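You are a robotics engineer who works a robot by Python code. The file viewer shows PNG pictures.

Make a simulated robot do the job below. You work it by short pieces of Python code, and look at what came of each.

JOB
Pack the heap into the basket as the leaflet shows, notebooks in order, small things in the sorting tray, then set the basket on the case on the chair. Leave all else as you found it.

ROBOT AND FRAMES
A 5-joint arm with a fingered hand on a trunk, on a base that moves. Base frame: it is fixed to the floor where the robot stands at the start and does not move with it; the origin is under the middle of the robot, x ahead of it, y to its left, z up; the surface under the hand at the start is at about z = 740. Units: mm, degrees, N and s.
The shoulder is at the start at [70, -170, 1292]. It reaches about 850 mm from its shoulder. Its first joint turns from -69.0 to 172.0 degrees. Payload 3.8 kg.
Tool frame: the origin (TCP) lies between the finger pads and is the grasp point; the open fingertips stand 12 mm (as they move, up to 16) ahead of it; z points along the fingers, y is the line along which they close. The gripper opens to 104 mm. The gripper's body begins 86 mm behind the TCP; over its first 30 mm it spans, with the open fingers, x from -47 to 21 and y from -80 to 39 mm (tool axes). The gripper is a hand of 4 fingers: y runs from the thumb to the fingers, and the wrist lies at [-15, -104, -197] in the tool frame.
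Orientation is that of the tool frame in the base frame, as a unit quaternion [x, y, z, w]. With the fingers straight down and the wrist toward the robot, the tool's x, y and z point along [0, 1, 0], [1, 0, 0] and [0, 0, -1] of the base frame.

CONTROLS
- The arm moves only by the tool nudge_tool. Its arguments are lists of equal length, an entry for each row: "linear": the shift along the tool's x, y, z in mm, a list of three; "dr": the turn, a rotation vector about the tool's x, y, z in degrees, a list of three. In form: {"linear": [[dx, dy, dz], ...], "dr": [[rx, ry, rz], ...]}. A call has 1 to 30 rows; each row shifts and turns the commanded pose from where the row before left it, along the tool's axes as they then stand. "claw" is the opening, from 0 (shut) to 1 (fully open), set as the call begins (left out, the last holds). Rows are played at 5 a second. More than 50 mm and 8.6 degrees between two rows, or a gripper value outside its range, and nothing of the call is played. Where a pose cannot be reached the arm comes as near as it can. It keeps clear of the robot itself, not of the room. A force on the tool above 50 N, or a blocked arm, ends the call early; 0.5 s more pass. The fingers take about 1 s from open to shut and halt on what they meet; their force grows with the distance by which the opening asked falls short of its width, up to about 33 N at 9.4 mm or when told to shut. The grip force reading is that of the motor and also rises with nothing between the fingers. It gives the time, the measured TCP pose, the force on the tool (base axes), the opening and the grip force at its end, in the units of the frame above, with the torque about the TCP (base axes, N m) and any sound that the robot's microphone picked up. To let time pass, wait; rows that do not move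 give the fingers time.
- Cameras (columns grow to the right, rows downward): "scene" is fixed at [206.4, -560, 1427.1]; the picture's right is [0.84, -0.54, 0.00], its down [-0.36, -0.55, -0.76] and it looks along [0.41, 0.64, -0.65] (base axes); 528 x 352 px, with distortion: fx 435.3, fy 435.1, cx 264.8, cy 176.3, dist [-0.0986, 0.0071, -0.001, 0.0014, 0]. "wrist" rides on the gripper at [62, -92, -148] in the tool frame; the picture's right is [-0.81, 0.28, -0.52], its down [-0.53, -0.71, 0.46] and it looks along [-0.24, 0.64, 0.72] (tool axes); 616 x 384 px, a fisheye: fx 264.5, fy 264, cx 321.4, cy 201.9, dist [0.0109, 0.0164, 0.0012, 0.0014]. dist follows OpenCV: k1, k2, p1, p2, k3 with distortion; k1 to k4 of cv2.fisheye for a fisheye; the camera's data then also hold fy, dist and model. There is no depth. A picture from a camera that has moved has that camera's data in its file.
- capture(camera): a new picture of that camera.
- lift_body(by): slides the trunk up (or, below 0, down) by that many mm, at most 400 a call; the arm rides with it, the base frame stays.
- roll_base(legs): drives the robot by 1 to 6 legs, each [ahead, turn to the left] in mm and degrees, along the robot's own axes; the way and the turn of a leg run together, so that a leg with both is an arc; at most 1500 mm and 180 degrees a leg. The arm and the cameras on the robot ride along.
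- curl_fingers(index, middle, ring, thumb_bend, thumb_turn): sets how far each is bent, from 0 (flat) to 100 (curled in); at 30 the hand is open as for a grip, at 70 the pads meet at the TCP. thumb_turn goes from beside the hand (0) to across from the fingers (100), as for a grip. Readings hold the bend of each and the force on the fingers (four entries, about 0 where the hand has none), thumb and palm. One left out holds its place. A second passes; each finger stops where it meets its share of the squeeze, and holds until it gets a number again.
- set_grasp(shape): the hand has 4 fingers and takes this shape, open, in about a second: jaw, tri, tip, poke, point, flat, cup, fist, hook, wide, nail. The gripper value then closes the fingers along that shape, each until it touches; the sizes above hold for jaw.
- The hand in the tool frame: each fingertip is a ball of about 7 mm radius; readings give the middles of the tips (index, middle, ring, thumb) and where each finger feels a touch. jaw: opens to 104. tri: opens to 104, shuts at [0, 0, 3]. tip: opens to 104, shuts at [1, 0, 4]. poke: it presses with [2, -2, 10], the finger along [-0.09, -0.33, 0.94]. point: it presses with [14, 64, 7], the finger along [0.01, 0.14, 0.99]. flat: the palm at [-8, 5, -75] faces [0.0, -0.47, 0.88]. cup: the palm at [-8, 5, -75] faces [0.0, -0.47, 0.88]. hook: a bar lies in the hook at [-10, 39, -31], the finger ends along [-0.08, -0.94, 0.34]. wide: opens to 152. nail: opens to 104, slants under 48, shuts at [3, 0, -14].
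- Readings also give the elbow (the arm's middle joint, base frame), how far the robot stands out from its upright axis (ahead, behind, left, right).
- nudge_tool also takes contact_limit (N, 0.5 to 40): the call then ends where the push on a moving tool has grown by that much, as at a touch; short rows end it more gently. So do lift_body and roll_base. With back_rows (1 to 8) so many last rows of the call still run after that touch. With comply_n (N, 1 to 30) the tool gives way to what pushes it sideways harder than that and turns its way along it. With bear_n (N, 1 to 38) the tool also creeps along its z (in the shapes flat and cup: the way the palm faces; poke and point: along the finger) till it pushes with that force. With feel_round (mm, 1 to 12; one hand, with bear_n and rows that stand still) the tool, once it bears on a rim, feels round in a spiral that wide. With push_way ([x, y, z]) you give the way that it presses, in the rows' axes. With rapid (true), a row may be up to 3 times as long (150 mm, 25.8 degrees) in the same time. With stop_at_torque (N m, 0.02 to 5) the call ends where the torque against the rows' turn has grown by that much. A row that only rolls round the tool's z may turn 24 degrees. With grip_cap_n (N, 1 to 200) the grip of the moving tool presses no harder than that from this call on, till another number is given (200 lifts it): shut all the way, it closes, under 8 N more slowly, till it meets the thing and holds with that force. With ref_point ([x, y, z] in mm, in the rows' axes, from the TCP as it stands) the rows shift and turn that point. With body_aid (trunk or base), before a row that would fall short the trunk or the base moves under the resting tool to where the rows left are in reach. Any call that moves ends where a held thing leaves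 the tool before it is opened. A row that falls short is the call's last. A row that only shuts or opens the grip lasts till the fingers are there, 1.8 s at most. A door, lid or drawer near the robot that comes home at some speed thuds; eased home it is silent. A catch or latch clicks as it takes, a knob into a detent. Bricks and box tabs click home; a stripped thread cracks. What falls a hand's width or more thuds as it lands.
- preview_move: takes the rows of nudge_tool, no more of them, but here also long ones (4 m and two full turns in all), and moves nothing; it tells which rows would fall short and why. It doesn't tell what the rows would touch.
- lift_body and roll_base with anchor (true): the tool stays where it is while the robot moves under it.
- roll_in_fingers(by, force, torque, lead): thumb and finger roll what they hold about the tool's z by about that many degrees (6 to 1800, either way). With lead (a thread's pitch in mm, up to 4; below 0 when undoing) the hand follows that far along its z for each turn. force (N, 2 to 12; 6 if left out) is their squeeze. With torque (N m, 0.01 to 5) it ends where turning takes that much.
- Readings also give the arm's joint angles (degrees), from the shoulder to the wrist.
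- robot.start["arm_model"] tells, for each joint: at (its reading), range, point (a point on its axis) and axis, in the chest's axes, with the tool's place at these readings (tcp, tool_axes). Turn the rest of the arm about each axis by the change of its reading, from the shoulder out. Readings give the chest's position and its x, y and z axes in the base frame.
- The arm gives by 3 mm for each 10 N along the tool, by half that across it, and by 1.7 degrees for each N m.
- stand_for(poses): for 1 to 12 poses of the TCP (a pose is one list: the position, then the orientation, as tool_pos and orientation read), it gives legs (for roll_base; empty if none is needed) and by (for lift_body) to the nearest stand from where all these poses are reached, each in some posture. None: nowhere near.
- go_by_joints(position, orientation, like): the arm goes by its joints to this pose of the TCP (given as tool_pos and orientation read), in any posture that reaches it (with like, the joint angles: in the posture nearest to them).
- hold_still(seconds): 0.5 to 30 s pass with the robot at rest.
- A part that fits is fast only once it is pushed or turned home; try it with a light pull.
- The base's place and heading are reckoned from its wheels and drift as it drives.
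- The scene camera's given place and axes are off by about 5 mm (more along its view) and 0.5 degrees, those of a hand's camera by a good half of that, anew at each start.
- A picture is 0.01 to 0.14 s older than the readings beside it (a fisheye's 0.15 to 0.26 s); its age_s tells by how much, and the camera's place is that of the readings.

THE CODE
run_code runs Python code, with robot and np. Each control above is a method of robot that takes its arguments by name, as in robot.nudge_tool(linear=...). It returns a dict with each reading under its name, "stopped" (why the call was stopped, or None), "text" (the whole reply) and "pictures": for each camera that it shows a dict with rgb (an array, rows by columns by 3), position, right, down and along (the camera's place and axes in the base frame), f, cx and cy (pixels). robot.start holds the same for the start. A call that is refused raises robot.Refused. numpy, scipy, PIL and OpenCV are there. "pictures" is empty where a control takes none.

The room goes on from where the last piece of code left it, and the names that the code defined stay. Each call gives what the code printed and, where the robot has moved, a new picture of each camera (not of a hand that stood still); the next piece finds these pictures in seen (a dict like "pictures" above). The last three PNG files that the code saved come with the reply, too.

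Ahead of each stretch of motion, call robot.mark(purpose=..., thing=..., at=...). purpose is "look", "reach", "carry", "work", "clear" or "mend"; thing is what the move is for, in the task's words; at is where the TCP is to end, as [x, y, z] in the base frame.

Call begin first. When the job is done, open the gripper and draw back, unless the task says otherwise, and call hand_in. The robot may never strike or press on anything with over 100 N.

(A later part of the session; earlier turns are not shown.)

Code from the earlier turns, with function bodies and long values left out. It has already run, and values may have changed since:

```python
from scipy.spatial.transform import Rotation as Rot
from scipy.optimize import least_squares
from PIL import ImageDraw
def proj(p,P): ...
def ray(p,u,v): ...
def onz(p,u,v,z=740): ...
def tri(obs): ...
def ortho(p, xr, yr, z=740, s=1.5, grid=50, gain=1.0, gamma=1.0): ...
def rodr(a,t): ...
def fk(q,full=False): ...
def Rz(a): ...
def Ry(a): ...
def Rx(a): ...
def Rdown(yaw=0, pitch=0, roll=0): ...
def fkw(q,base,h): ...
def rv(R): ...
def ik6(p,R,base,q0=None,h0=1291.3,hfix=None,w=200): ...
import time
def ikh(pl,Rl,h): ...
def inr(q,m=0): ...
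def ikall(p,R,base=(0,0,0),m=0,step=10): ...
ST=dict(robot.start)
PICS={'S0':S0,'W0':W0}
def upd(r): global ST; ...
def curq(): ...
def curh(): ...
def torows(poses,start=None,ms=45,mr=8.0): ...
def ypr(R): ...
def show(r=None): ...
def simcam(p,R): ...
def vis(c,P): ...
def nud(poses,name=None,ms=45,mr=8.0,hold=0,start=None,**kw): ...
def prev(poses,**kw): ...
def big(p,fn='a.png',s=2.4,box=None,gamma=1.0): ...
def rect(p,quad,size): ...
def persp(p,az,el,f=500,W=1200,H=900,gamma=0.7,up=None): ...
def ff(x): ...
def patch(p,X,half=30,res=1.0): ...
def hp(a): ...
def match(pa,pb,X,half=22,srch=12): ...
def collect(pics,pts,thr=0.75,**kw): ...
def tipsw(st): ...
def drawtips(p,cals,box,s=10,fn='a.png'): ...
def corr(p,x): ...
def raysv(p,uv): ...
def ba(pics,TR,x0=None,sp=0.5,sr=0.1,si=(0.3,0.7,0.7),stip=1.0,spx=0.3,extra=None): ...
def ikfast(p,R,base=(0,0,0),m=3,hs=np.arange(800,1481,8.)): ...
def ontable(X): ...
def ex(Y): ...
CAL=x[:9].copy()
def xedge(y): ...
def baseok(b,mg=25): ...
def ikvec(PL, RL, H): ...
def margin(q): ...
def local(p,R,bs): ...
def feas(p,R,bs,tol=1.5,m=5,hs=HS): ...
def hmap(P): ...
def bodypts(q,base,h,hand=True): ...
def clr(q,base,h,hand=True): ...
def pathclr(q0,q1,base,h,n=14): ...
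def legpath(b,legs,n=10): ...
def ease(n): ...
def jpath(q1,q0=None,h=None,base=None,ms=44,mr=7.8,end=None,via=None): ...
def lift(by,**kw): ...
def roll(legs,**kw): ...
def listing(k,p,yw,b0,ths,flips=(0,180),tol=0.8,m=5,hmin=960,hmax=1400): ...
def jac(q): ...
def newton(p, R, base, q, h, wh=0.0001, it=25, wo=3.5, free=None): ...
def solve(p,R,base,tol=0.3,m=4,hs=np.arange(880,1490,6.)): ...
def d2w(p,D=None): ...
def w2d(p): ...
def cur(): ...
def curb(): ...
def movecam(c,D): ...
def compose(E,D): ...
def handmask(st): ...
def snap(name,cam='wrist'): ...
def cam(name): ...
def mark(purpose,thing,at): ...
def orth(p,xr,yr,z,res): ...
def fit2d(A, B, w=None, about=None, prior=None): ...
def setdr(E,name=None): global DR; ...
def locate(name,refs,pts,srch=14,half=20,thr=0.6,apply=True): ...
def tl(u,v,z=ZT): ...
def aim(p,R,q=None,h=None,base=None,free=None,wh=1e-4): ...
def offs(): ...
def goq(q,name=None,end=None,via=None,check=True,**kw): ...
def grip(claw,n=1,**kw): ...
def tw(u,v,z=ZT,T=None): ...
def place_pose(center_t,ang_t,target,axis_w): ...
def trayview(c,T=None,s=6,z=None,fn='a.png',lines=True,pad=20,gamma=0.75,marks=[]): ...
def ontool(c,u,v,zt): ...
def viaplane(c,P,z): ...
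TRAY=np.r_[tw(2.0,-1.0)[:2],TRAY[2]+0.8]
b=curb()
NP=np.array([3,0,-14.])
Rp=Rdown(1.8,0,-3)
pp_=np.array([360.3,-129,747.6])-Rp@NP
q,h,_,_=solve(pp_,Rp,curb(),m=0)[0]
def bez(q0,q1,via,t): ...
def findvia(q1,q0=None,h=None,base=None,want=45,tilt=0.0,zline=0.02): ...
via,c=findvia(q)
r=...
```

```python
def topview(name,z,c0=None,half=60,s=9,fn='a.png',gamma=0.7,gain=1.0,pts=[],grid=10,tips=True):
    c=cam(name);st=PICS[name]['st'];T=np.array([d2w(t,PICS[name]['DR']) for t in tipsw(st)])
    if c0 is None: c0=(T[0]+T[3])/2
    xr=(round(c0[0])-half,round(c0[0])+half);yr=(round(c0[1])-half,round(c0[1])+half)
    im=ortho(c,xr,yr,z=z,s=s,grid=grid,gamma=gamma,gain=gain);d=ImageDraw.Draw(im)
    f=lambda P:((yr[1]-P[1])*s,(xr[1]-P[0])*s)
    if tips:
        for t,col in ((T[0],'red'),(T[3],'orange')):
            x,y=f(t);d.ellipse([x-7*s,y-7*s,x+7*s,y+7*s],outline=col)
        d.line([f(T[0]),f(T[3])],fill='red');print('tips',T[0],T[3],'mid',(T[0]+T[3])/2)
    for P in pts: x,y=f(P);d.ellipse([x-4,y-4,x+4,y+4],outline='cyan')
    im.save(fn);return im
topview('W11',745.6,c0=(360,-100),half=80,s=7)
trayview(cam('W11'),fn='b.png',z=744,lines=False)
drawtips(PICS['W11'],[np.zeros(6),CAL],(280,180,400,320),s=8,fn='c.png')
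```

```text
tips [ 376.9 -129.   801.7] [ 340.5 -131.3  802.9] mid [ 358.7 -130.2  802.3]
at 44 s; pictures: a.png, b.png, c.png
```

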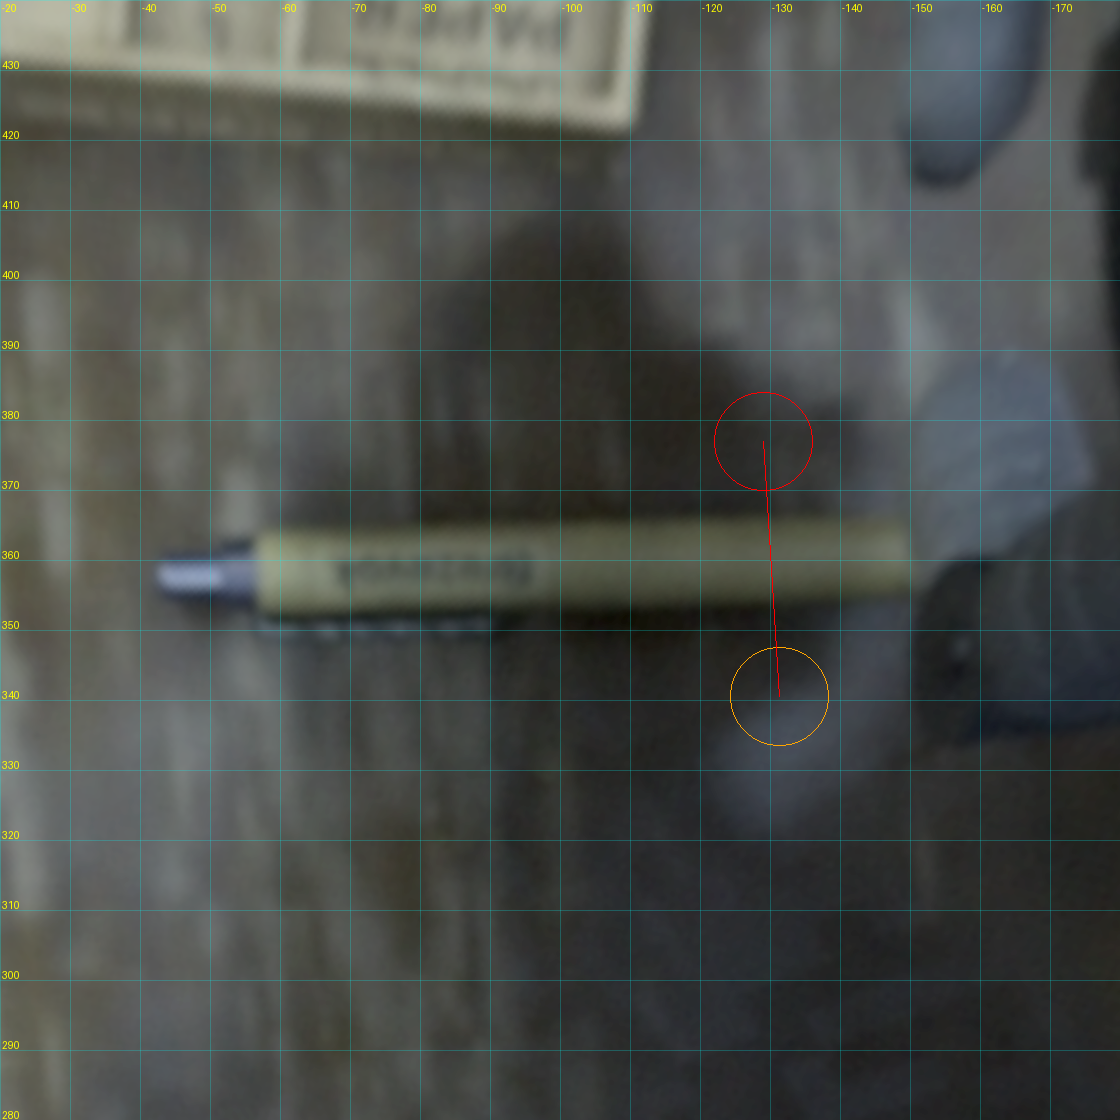

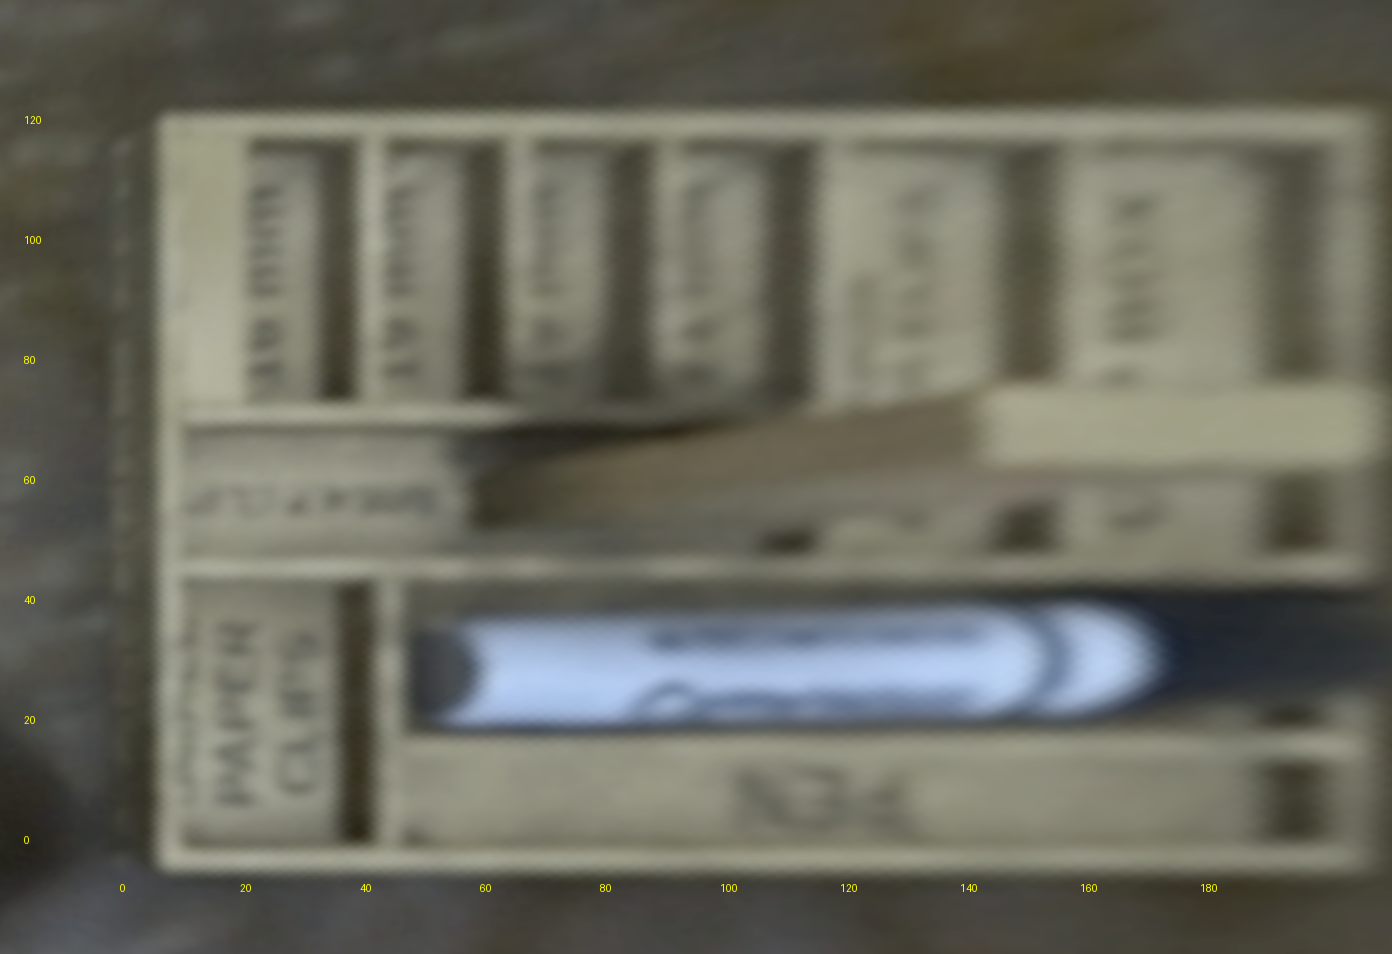

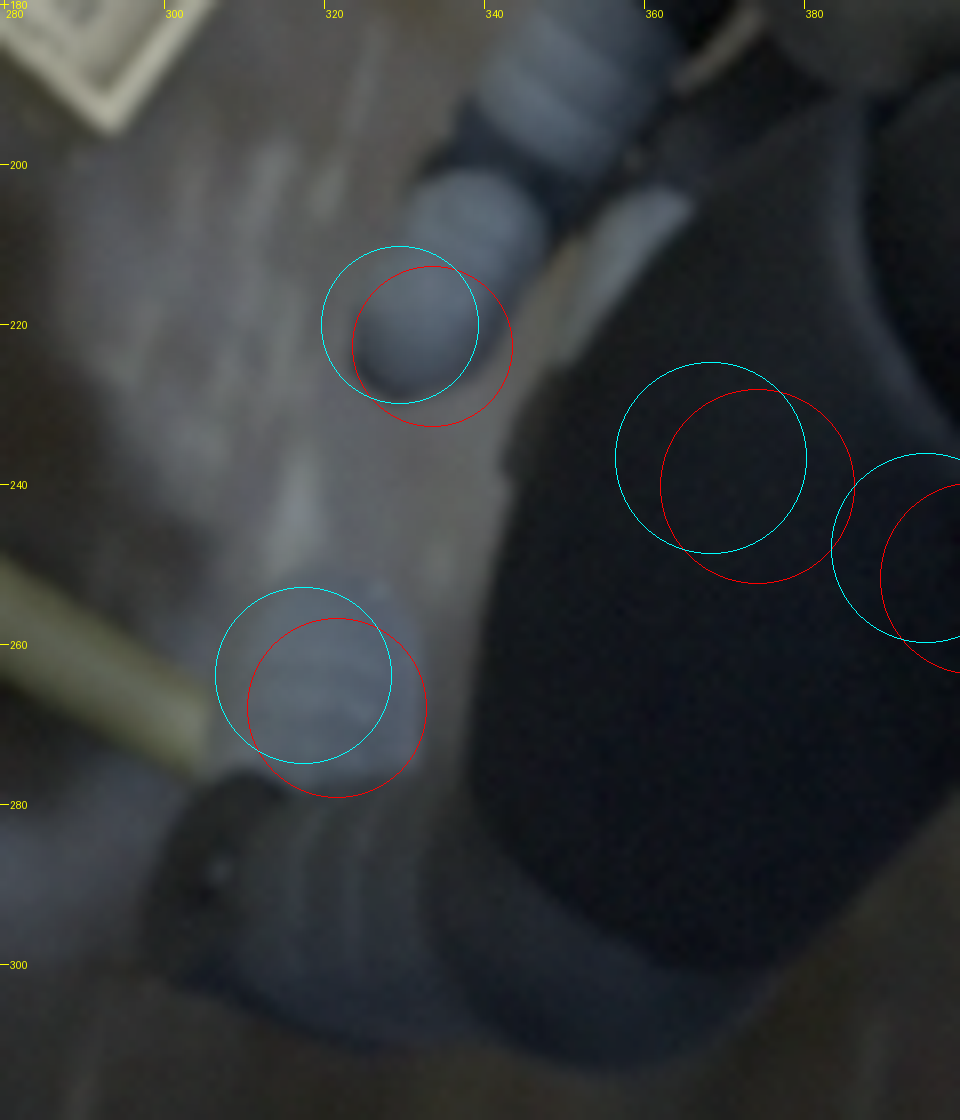

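```python
def tipmid():
    T=np.array([d2w(t) for t in tipsw(ST)]);return (T[0]+T[3])/2
lift(-46)
r=lift(-14,contact_limit=3);print(tipmid())
r=grip(0,n=4,grip_cap_n=8,bear_n=3);print(tipmid(),ST['fingertips'])
snap('W12');big(PICS['W12'],'a.png',s=6,box=(190,140,400,320),gamma=0.6)
```

```text
t 44.7 p [ 359.3 -132.6  742.8] ypr [ 1.6  0.1 -3. ] q [-57.4  53.2 137.5 -96.4 129.4] h 1193.5 base [ -35.4 -265.5   90. ] F [0.1, 0.9, 0.1] M [-0.03, -0.01, 0.03] w 22.1 gf 0.1 ff [0.1, 0.1, 0.1, 0.0, 0.1, 0.1] stop None
t 46.2 p [ 361.2 -134.3  734.1] ypr [ 1.5  0.2 -3.1] q [-57.4  53.3 137.3 -96.3 129.5] h 1182.3 base [ -35.1 -266.5   90. ] F [1.7, 0.2, 2.2] M [0.0, -0.02, 0.02] w 22.1 gf 0.1 ff [2.3, 0.0, 0.0, 0.0, 0.0, 0.0] stop the force on the tool changed by as much as was asked; the commanded pose is now the measured one
    ['touch: [[6.8, 13.9, -6.7], -, -, -]', 'stopped: the force on the tool changed by as much as was asked; the commanded pose is now the measured one']
[ 361.  -130.9  747.8]
t 48.3 p [ 361.3 -134.5  733.8] ypr [ 1.5  0.2 -3.1] q [-57.5  53.4 137.3 -96.2 129.6] h 1182.3 base [ -35.2 -266.5   90. ] F [1.0, 0.0, 3.0] M [0.02, -0.04, 0.01] w 6.7 gf 8.0 ff [8.9, 0.0, 0.0, 0.1, 5.6, 0.1] stop None
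    ['mean force: [0.52, -0.35, 1.79]', 'touch: [[3.7, 6.6, -9.5], -, -, [2.4, -6.1, -13.3]]', "joints allow a turn about the tool's z of: [0.0, 0.0]"]
[ 360.1 -130.2  748.9] [[3.4, 9.3, -15.5], [-9.8, -4.3, -56.1], [-25.1, -5.9, -64.3], [3.5, -11.3, -15.1]]
at 48 s; pictures: scene, wrist, a.png
```

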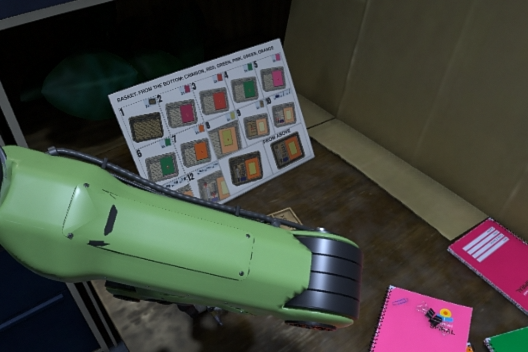

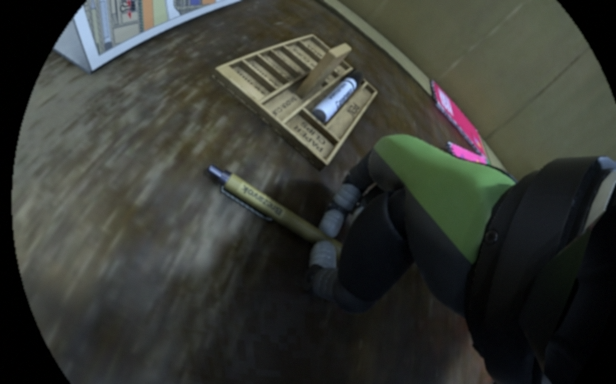

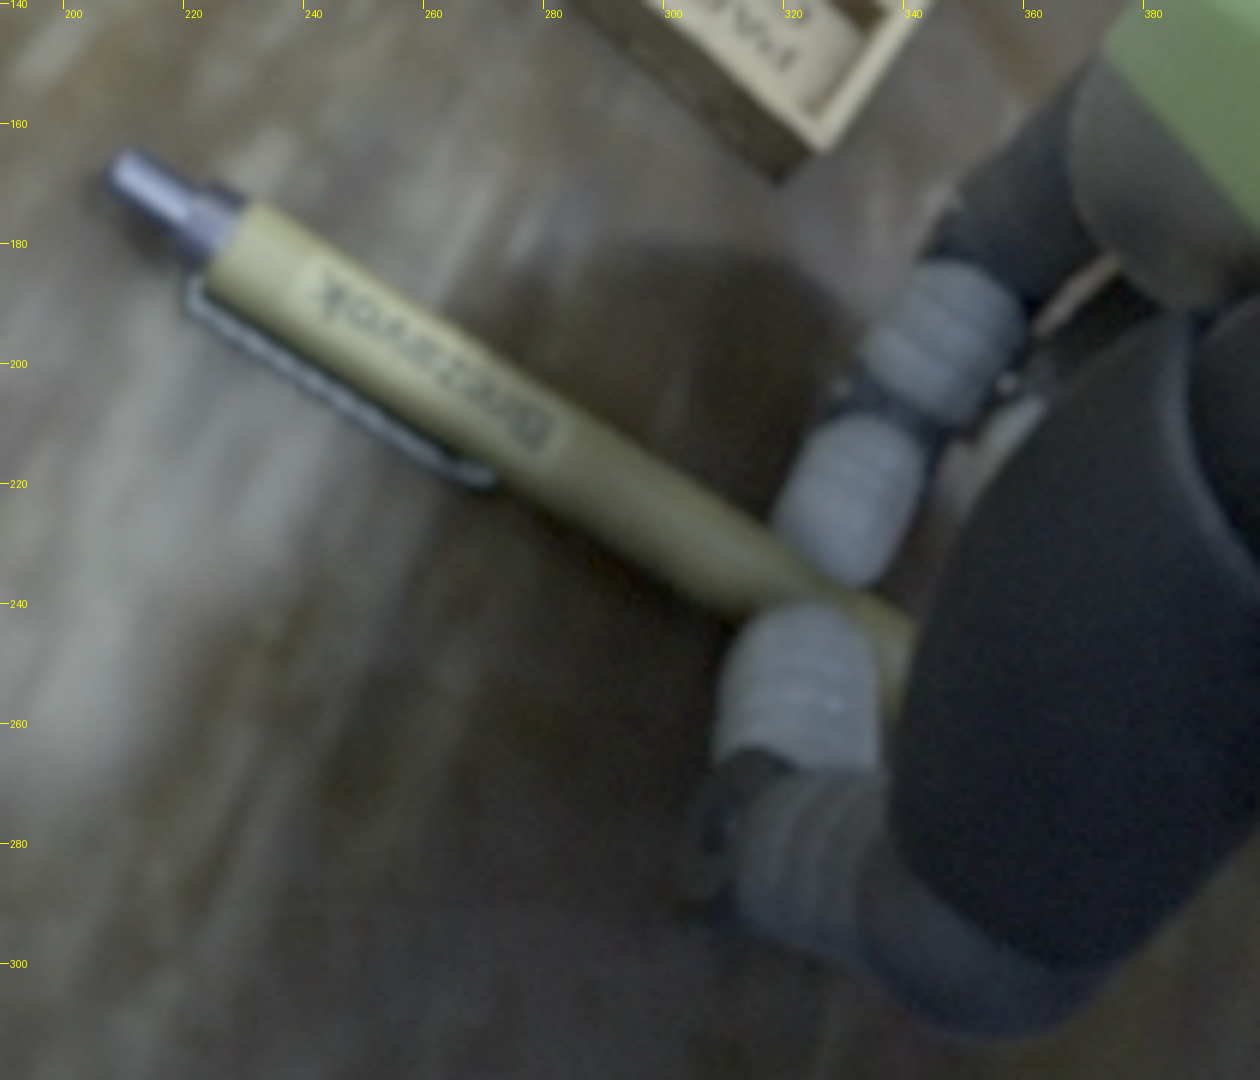

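```python
c12=cam('W12');p_,R_=cur()
a=R_.T@(onz(c12,209,166.5,745.6)-p_);b=R_.T@(onz(c12,310,232,745.6)-p_);print(a,b)
dm=(a-b)/np.linalg.norm(a-b);ang=np.degrees(np.arctan2(dm[1],dm[0]));MC=a-dm*70;print(ang,MC)
Rq=Rdown(TRAY[2]+90+ang,0,-3);pq=tw(114,9.5,757)-Rq@MC
q,h,_,_=solve(pq,Rq,curb())[0];print(q,h,pq)
mark('carry','pen',pq)
lift(h+55-curh());snap('W13')
print(ST['gripper_width'])
if ST['gripper_width']>4:
    via,c=findvia(q,tilt=0.1)
    if c>25: goq(q,'W14',via=via,hold=1);trayview(cam('W14'))
```

```text
[ 90.2  -2.5 -16.7] [ 13.2  -0.5 -12.5]
-1.5219559223854728 [ 20.4  -0.7 -12.9]
[-49.   57.4  65.1  16.5  61.6] 1321.4426747487025 [ 552.6 -109.2  745.2]
t 51.1 p [ 361.2 -132.2  925.3] ypr [ 1.5  0.  -3.1] q [-57.3  53.1 137.  -96.1 129.3] h 1377.9 base [ -34.9 -266.3   90. ] F [-0.1, 0.3, -0.2] M [-0.02, -0.01, -0.01] w 5.9 gf 8.0 ff [6.0, 0.0, 0.0, 0.1, 6.0, 0.1] stop None
    ['touch: [[3.0, 2.8, -11.6], -, -, [2.9, -5.7, -14.2]]']
5.9
via [-2.2 12.7  7.4 -6.5  2. ] clear [163, 154, 145, 135, 83, 73, 103, 102, 93, 84, 75, 67, 53, 46, 39] tilt 8.1
t 55.0 p [ 552.3 -111.4  801.5] ypr [82.2 -0.4 -3. ] q [-49.3  57.6  65.5  16.1  61.8] h 1377.9 base [ -35.1 -266.5   90. ] F [-0.1, -0.1, -0.3] M [0.03, 0.0, 0.0] w 5.2 gf 7.9 ff [5.9, 0.0, 0.0, 0.0, 5.9, 0.0] stop None
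    ['touch: [[2.7, 2.7, -12.6], -, -, [2.7, -6.4, -12.3]]', "joints allow a turn about the tool's z of: [0.0, 0.0]"]
at 55 s; pictures: scene, wrist, a.png
```

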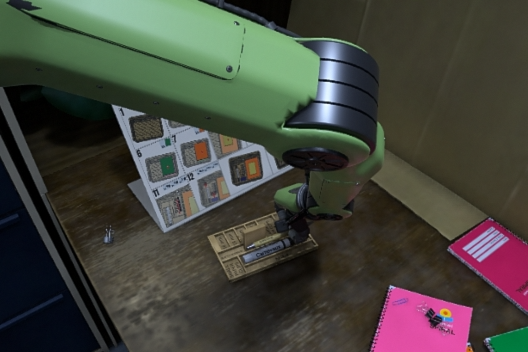

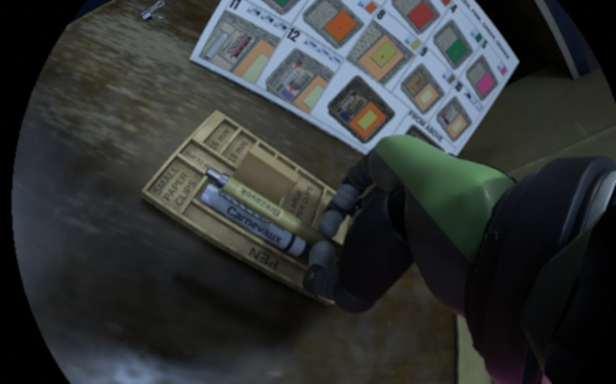

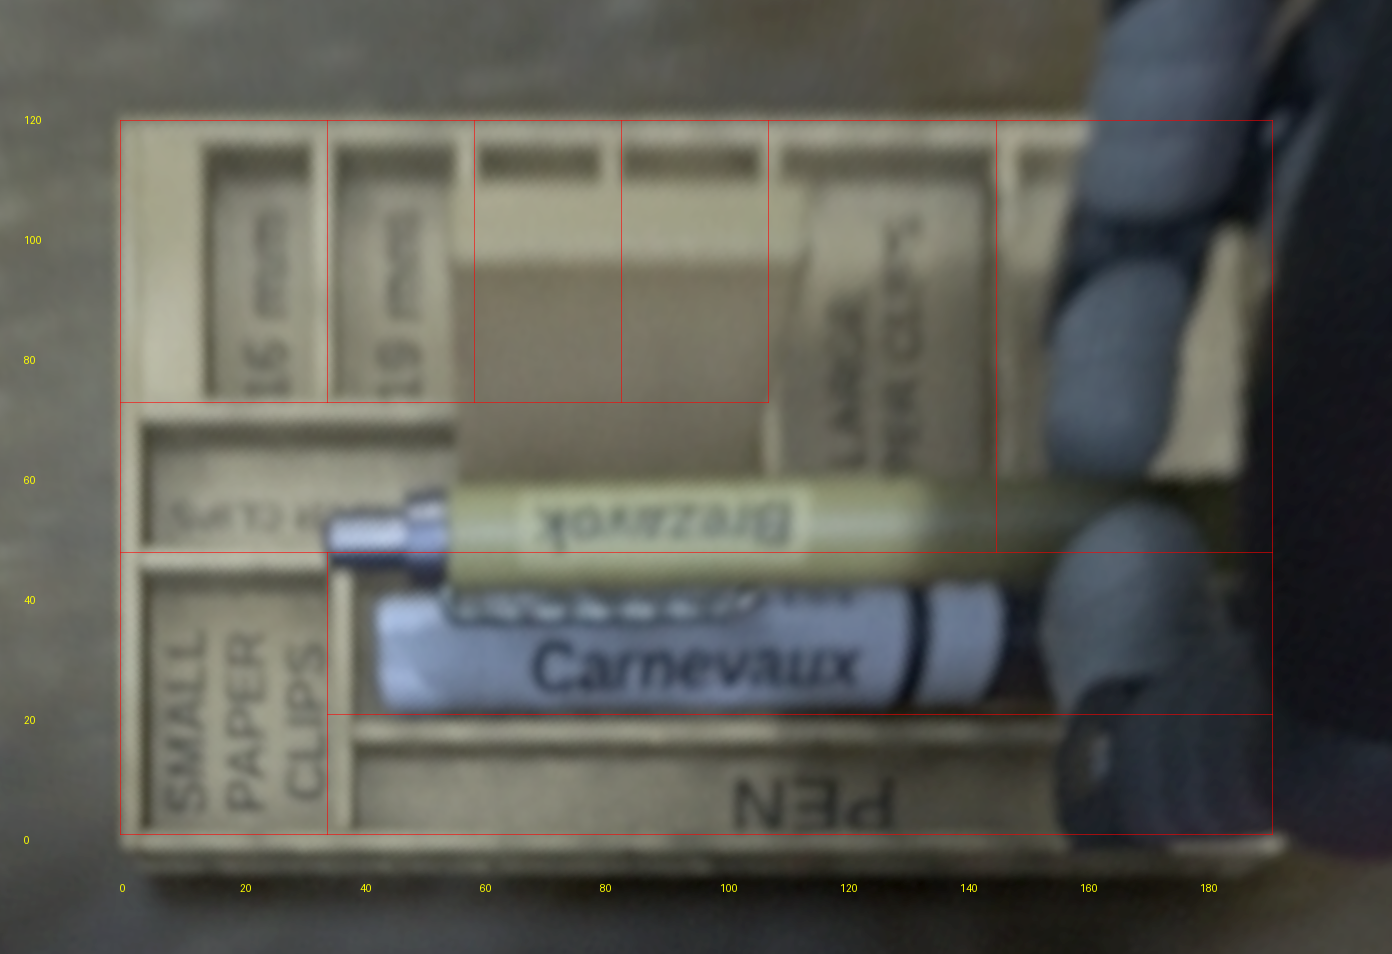

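```python
def totray(P,T=None):
    T=TRAY if T is None else T;return Rz(-T[2])@(np.array(P,float)-[T[0],T[1],0])
c14=cam('W14');p_,R_=cur();zp=(p_+R_@[20,0,-12.9])[2]
a=viaplane(c14,tw(34.5,49.5),zp);b=viaplane(c14,tw(150,50.3),zp);print(totray(a),totray(b),totray(tipmid()),R_.T@(a-p_),R_.T@(b-p_))
ctr=totray(a)+[70,0,0];ctr[1]=(totray(a)[1]+totray(b)[1])/2;d=np.array([113.5,9,0])-ctr;d[2]=0;print(d)
def shift(d,dyaw=0,name=None,roll_free=0.15,**kw):
    # small level correction by the arm; the trunk takes up the height afterwards
    p,R=cur();pt=p+np.array(d,float);Rt=Rz(dyaw)@R
    q,h,RR=aim(pt-offs(),Rt,free=((0,1,0),roll_free),wh=0.03)
    return goq(q,name,end=(pt+[0,0,curh()-h],RR),**kw)
if np.linalg.norm(d)>1.2: shift(Rz(TRAY[2])@d)
lift(772-tipmid()[2])
r=lift(-20,contact_limit=2.5);print(totray(tipmid()))
snap('W15');trayview(cam('W15'))
```

```text
[ 43.8   8.1 813.3] [123.4   8.6 813.3] [129.8   6.8 815.4] [ 90.3  -2.1 -16.6] [ 10.9   0.8 -12.4]
[-0.3  0.6  0. ]
t 56.2 p [ 551.6 -111.   759.6] ypr [82.3 -0.2 -3.1] q [-49.2  57.4  65.4  16.1  61.7] h 1336.2 base [ -34.6 -265.4   90. ] F [0.3, -0.3, -0.8] M [0.01, -0.04, 0.03] w 5.0 gf 7.9 ff [6.0, 0.0, 0.1, 0.0, 5.9, 0.0] stop None
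    ['touch: [[3.3, 3.0, -10.9], -, -, [2.7, -5.7, -13.5]]']
t 57.6 p [ 554.3 -109.4  750.2] ypr [82.2 -0.  -3.1] q [-49.   57.4  65.2  16.3  61.6] h 1327.6 base [ -35.2 -265.8   90. ] F [0.8, 0.2, 1.2] M [0.0, -0.01, 0.0] w 5.1 gf 8.0 ff [7.3, 0.0, 0.1, 0.1, 6.2, 0.0] stop the force on the tool changed by as much as was asked; the commanded pose is now the measured one
    ['touch: [[2.9, 5.1, -11.4], -, -, [3.3, -6.8, -12.9]]', 'stopped: the force on the tool changed by as much as was asked; the commanded pose is now the measured one']
[131.    8.4 764.4]
at 58 s; pictures: scene, wrist, a.png
```

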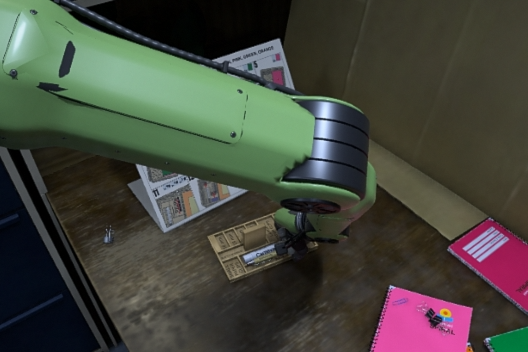

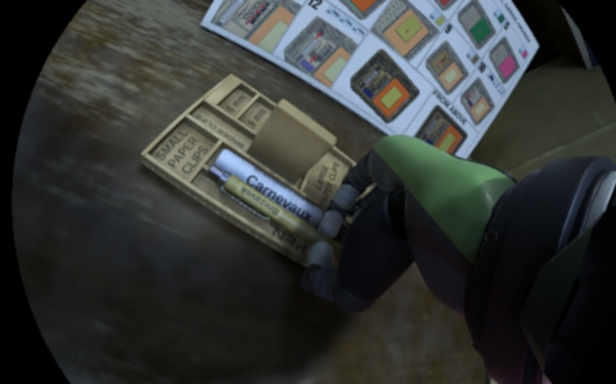

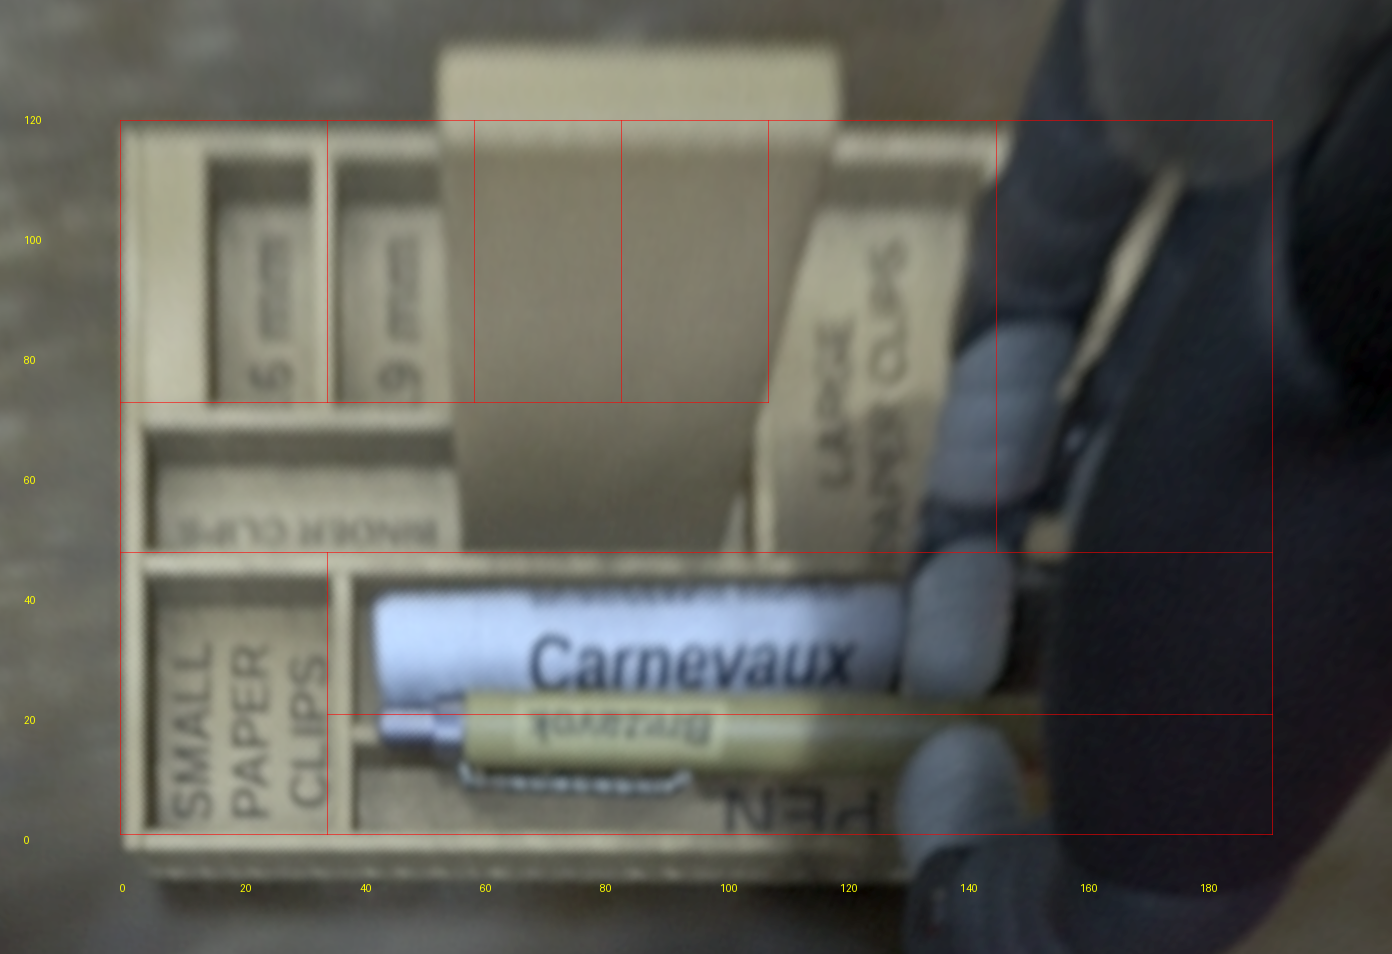

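```python
def small(d,dyaw=0,n=1,fw=0.1,**kw):
    # small move by the arm alone; it may lean about the pinch line
    p,R=cur();pt=p+np.array(d,float);Rt=Rz(dyaw)@R
    q,h,ep,er=newton(pt-offs(),Rt,curb(),curq(),curh(),wh=100,free=((0,1,0),fw));_,RR=fkw(q,curb(),curh())
    e0=rv(R@fkw(curq(),curb(),curh())[1].T);RR=Rot.from_rotvec(e0).as_matrix()@RR
    m=np.array([3,0,-14.]) if ST['shape']=='nail' else np.zeros(3)
    pt=pt+Rt@m-RR@m
    print('small: lean',np.round(np.degrees(rv(Rt.T@RR)),1),'err',round(ep,2))
    w=rv(R.T@RR);ps=[(p+(pt-p)*(i+1)/n,R@Rot.from_rotvec(w*(i+1)/n).as_matrix()) for i in range(n)]
    return nud(ps,**kw)
mark('clear','pen',cur()[0]+[0,0,70])
small([0,-0.8,2],claw=17/104,hold=2)
lift(70)
time.sleep(0.3);snap('W16');trayview(cam('W16'))
ortho(cam('W16'),(200,320),(70,190),z=745,s=8,gamma=0.7,grid=10).save('b.png')
big(PICS['W14'],'c.png',s=16,box=(125,0,185,40),gamma=0.7)
```

```text
small: lean [-0.1  0.7 -0. ] err 0.03
t 58.6 p [ 552.6 -110.4  752.9] ypr [82.3 -0.1 -2.2] q [-49.3  57.7  65.   17.3  62.4] h 1327.5 base [ -35.4 -265.8   90. ] F [0.1, 0.2, 0.7] M [0.0, -0.02, 0.02] w 16.6 gf 0.0 ff [0.1, 0.0, 0.1, 0.0, 0.1, 0.0] stop None
    ['mean force: [0.2, 0.04, 0.25]', "joints allow a turn about the tool's z of: [0.0, 0.0]"]
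t 60.0 p [ 553.6 -110.6  821.5] ypr [82.3 -0.1 -2.2] q [-49.4  57.7  65.   17.2  62.4] h 1397.6 base [ -34.9 -265.1   90. ] F [-0.2, 0.3, 0.4] M [0.01, 0.02, 0.04] w 16.9 gf 0.1 ff [0.0, 0.0, 0.0, 0.1, 0.1, 0.0] stop None
at 60 s; pictures: scene, wrist, a.png, b.png, c.png
```

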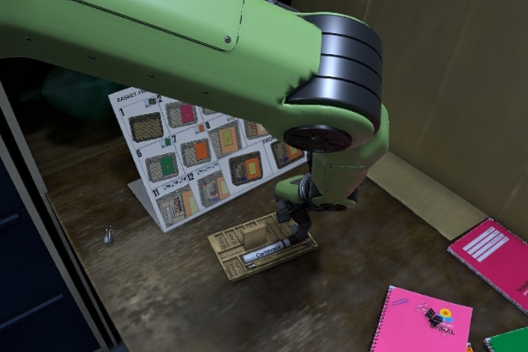

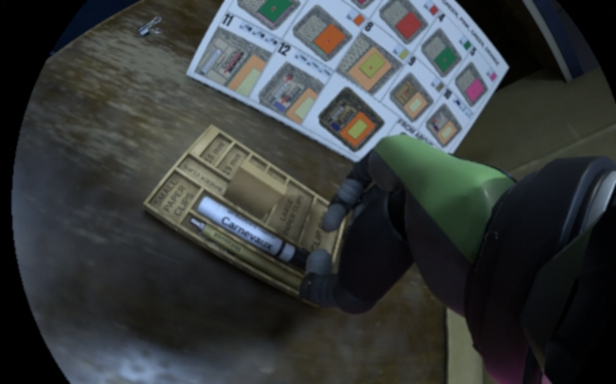

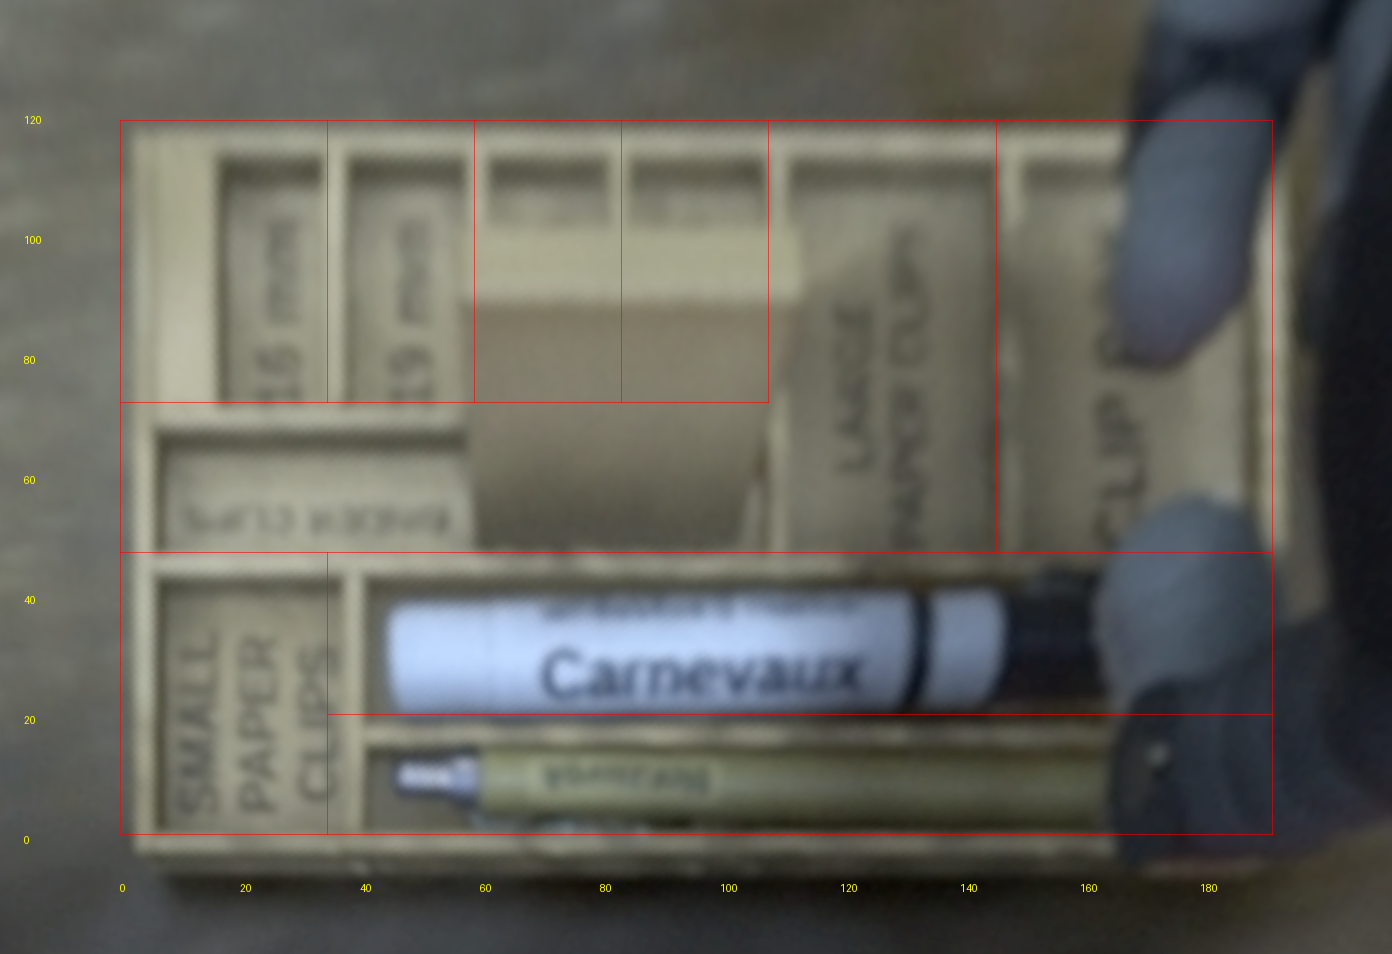

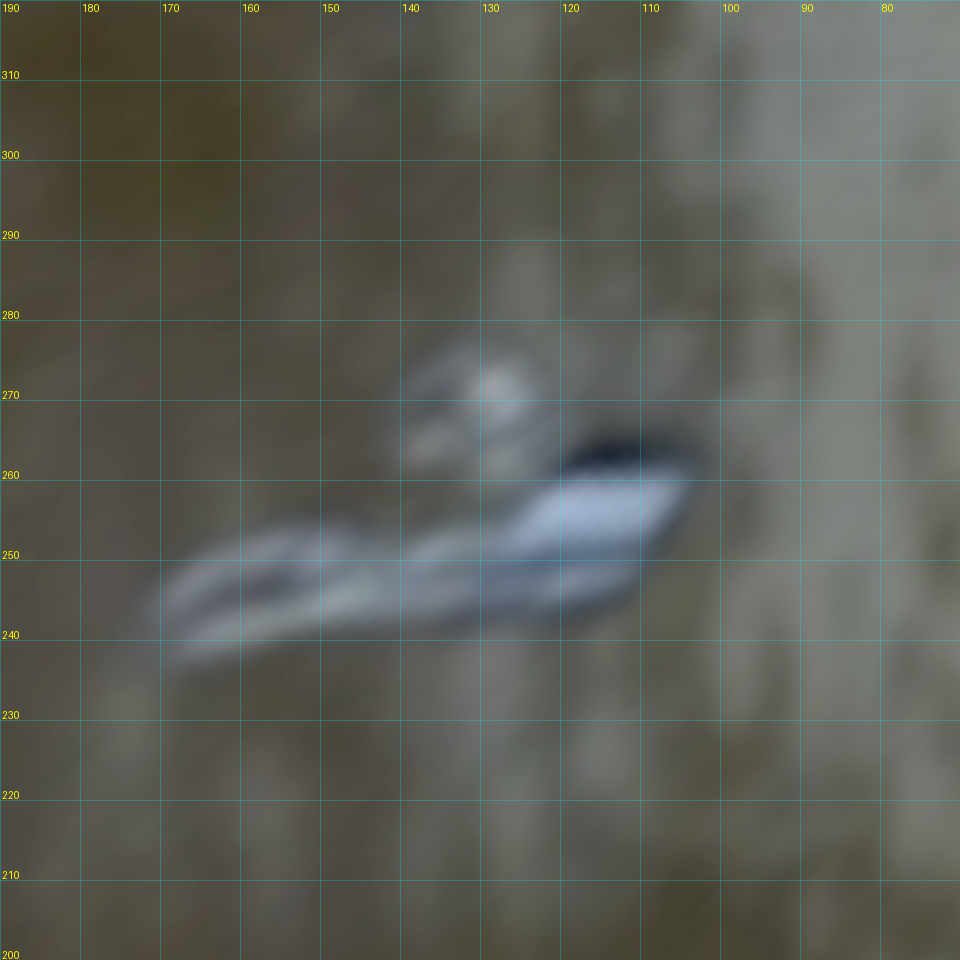

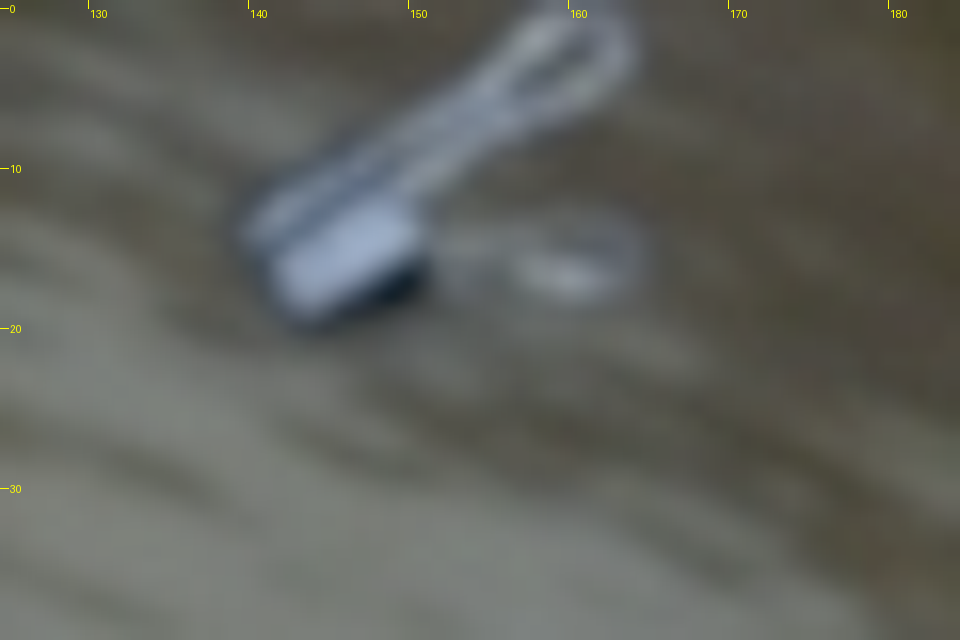

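```python
def plan_pinch(P,yaw,base=None,rolls=(0,-3,3,-6,6,-10,10),m=3,hmax=1420,hmin=960):
    base=curb() if base is None else base;out=[]
    for ro in rolls:
        R=Rdown(yaw,0,ro);p=np.array(P,float)-R@NP
        for q,h,_,_ in solve(p,R,base,m=m):
            if hmin<h<hmax and q[2]>15: out.append((q,h,p,R,ro))
        if out: break
    for o in out: print('  yaw',round(yaw,1),'roll',o[4],o[0].round(),round(o[1]),'clr',round(clr(o[0],base,o[1],False)))
    return out
o=plan_pinch((256,111,747.6),150);q,h,pp_,Rp,_=o[0]
via,c=findvia(q);print([round(clr(q,curb(),hh)) for hh in np.linspace(curh(),h+50,6)])
if c>30:
    mark('reach','binder clip',pp_)
    goq(q,via=via,claw=32/104)
    lift(h+50-curh());time.sleep(0.4);snap('W17');topview('W17',745,half=45,s=11);big(PICS['W17'],'b.png',s=8,box=(220,180,380,330),gamma=0.7)
```

```text
yaw 150 roll 0 [-52. 116. 115.  10.  67.] 1100 clr 60
via [-5.3 -3.2  3.1  3.5  0.6] clear [61, 77, 90, 103, 68, 81, 121, 105, 93, 84, 79, 234, 224, 216, 210] tilt 6.2
[210, 160, 111, 61, 12, -38]
t 62.9 p [ 256.3  114.4 1031.9] ypr [149.9  -0.4   0.1] q [-52.  116.7 115.3  10.   67.4] h 1397.7 base [ -34.8 -265.8   90. ] F [0.2, 0.3, 0.7] M [-0.01, 0.0, 0.0] w 31.2 gf 0.0 ff [0.1, 0.0, 0.0, 0.0, 0.0, 0.0] stop None
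    ["joints allow a turn about the tool's z of: [0.0, 0.0]"]
t 66.3 p [257.3 112.9 785.5] ypr [149.8  -0.4   0.1] q [-51.9 116.6 115.2  10.2  67.4] h 1149.5 base [ -34.6 -265.5   90. ] F [-1.1, 0.0, -0.1] M [0.02, 0.04, 0.01] w 31.2 gf 0.1 ff [0.0, 0.0, 0.1, 0.0, 0.0, 0.0] stop None
tips [236.3 122.2 800. ] [276.8  99.3 801. ] mid [256.6 110.8 800.5]
at 66 s; pictures: scene, wrist, a.png, b.png
```

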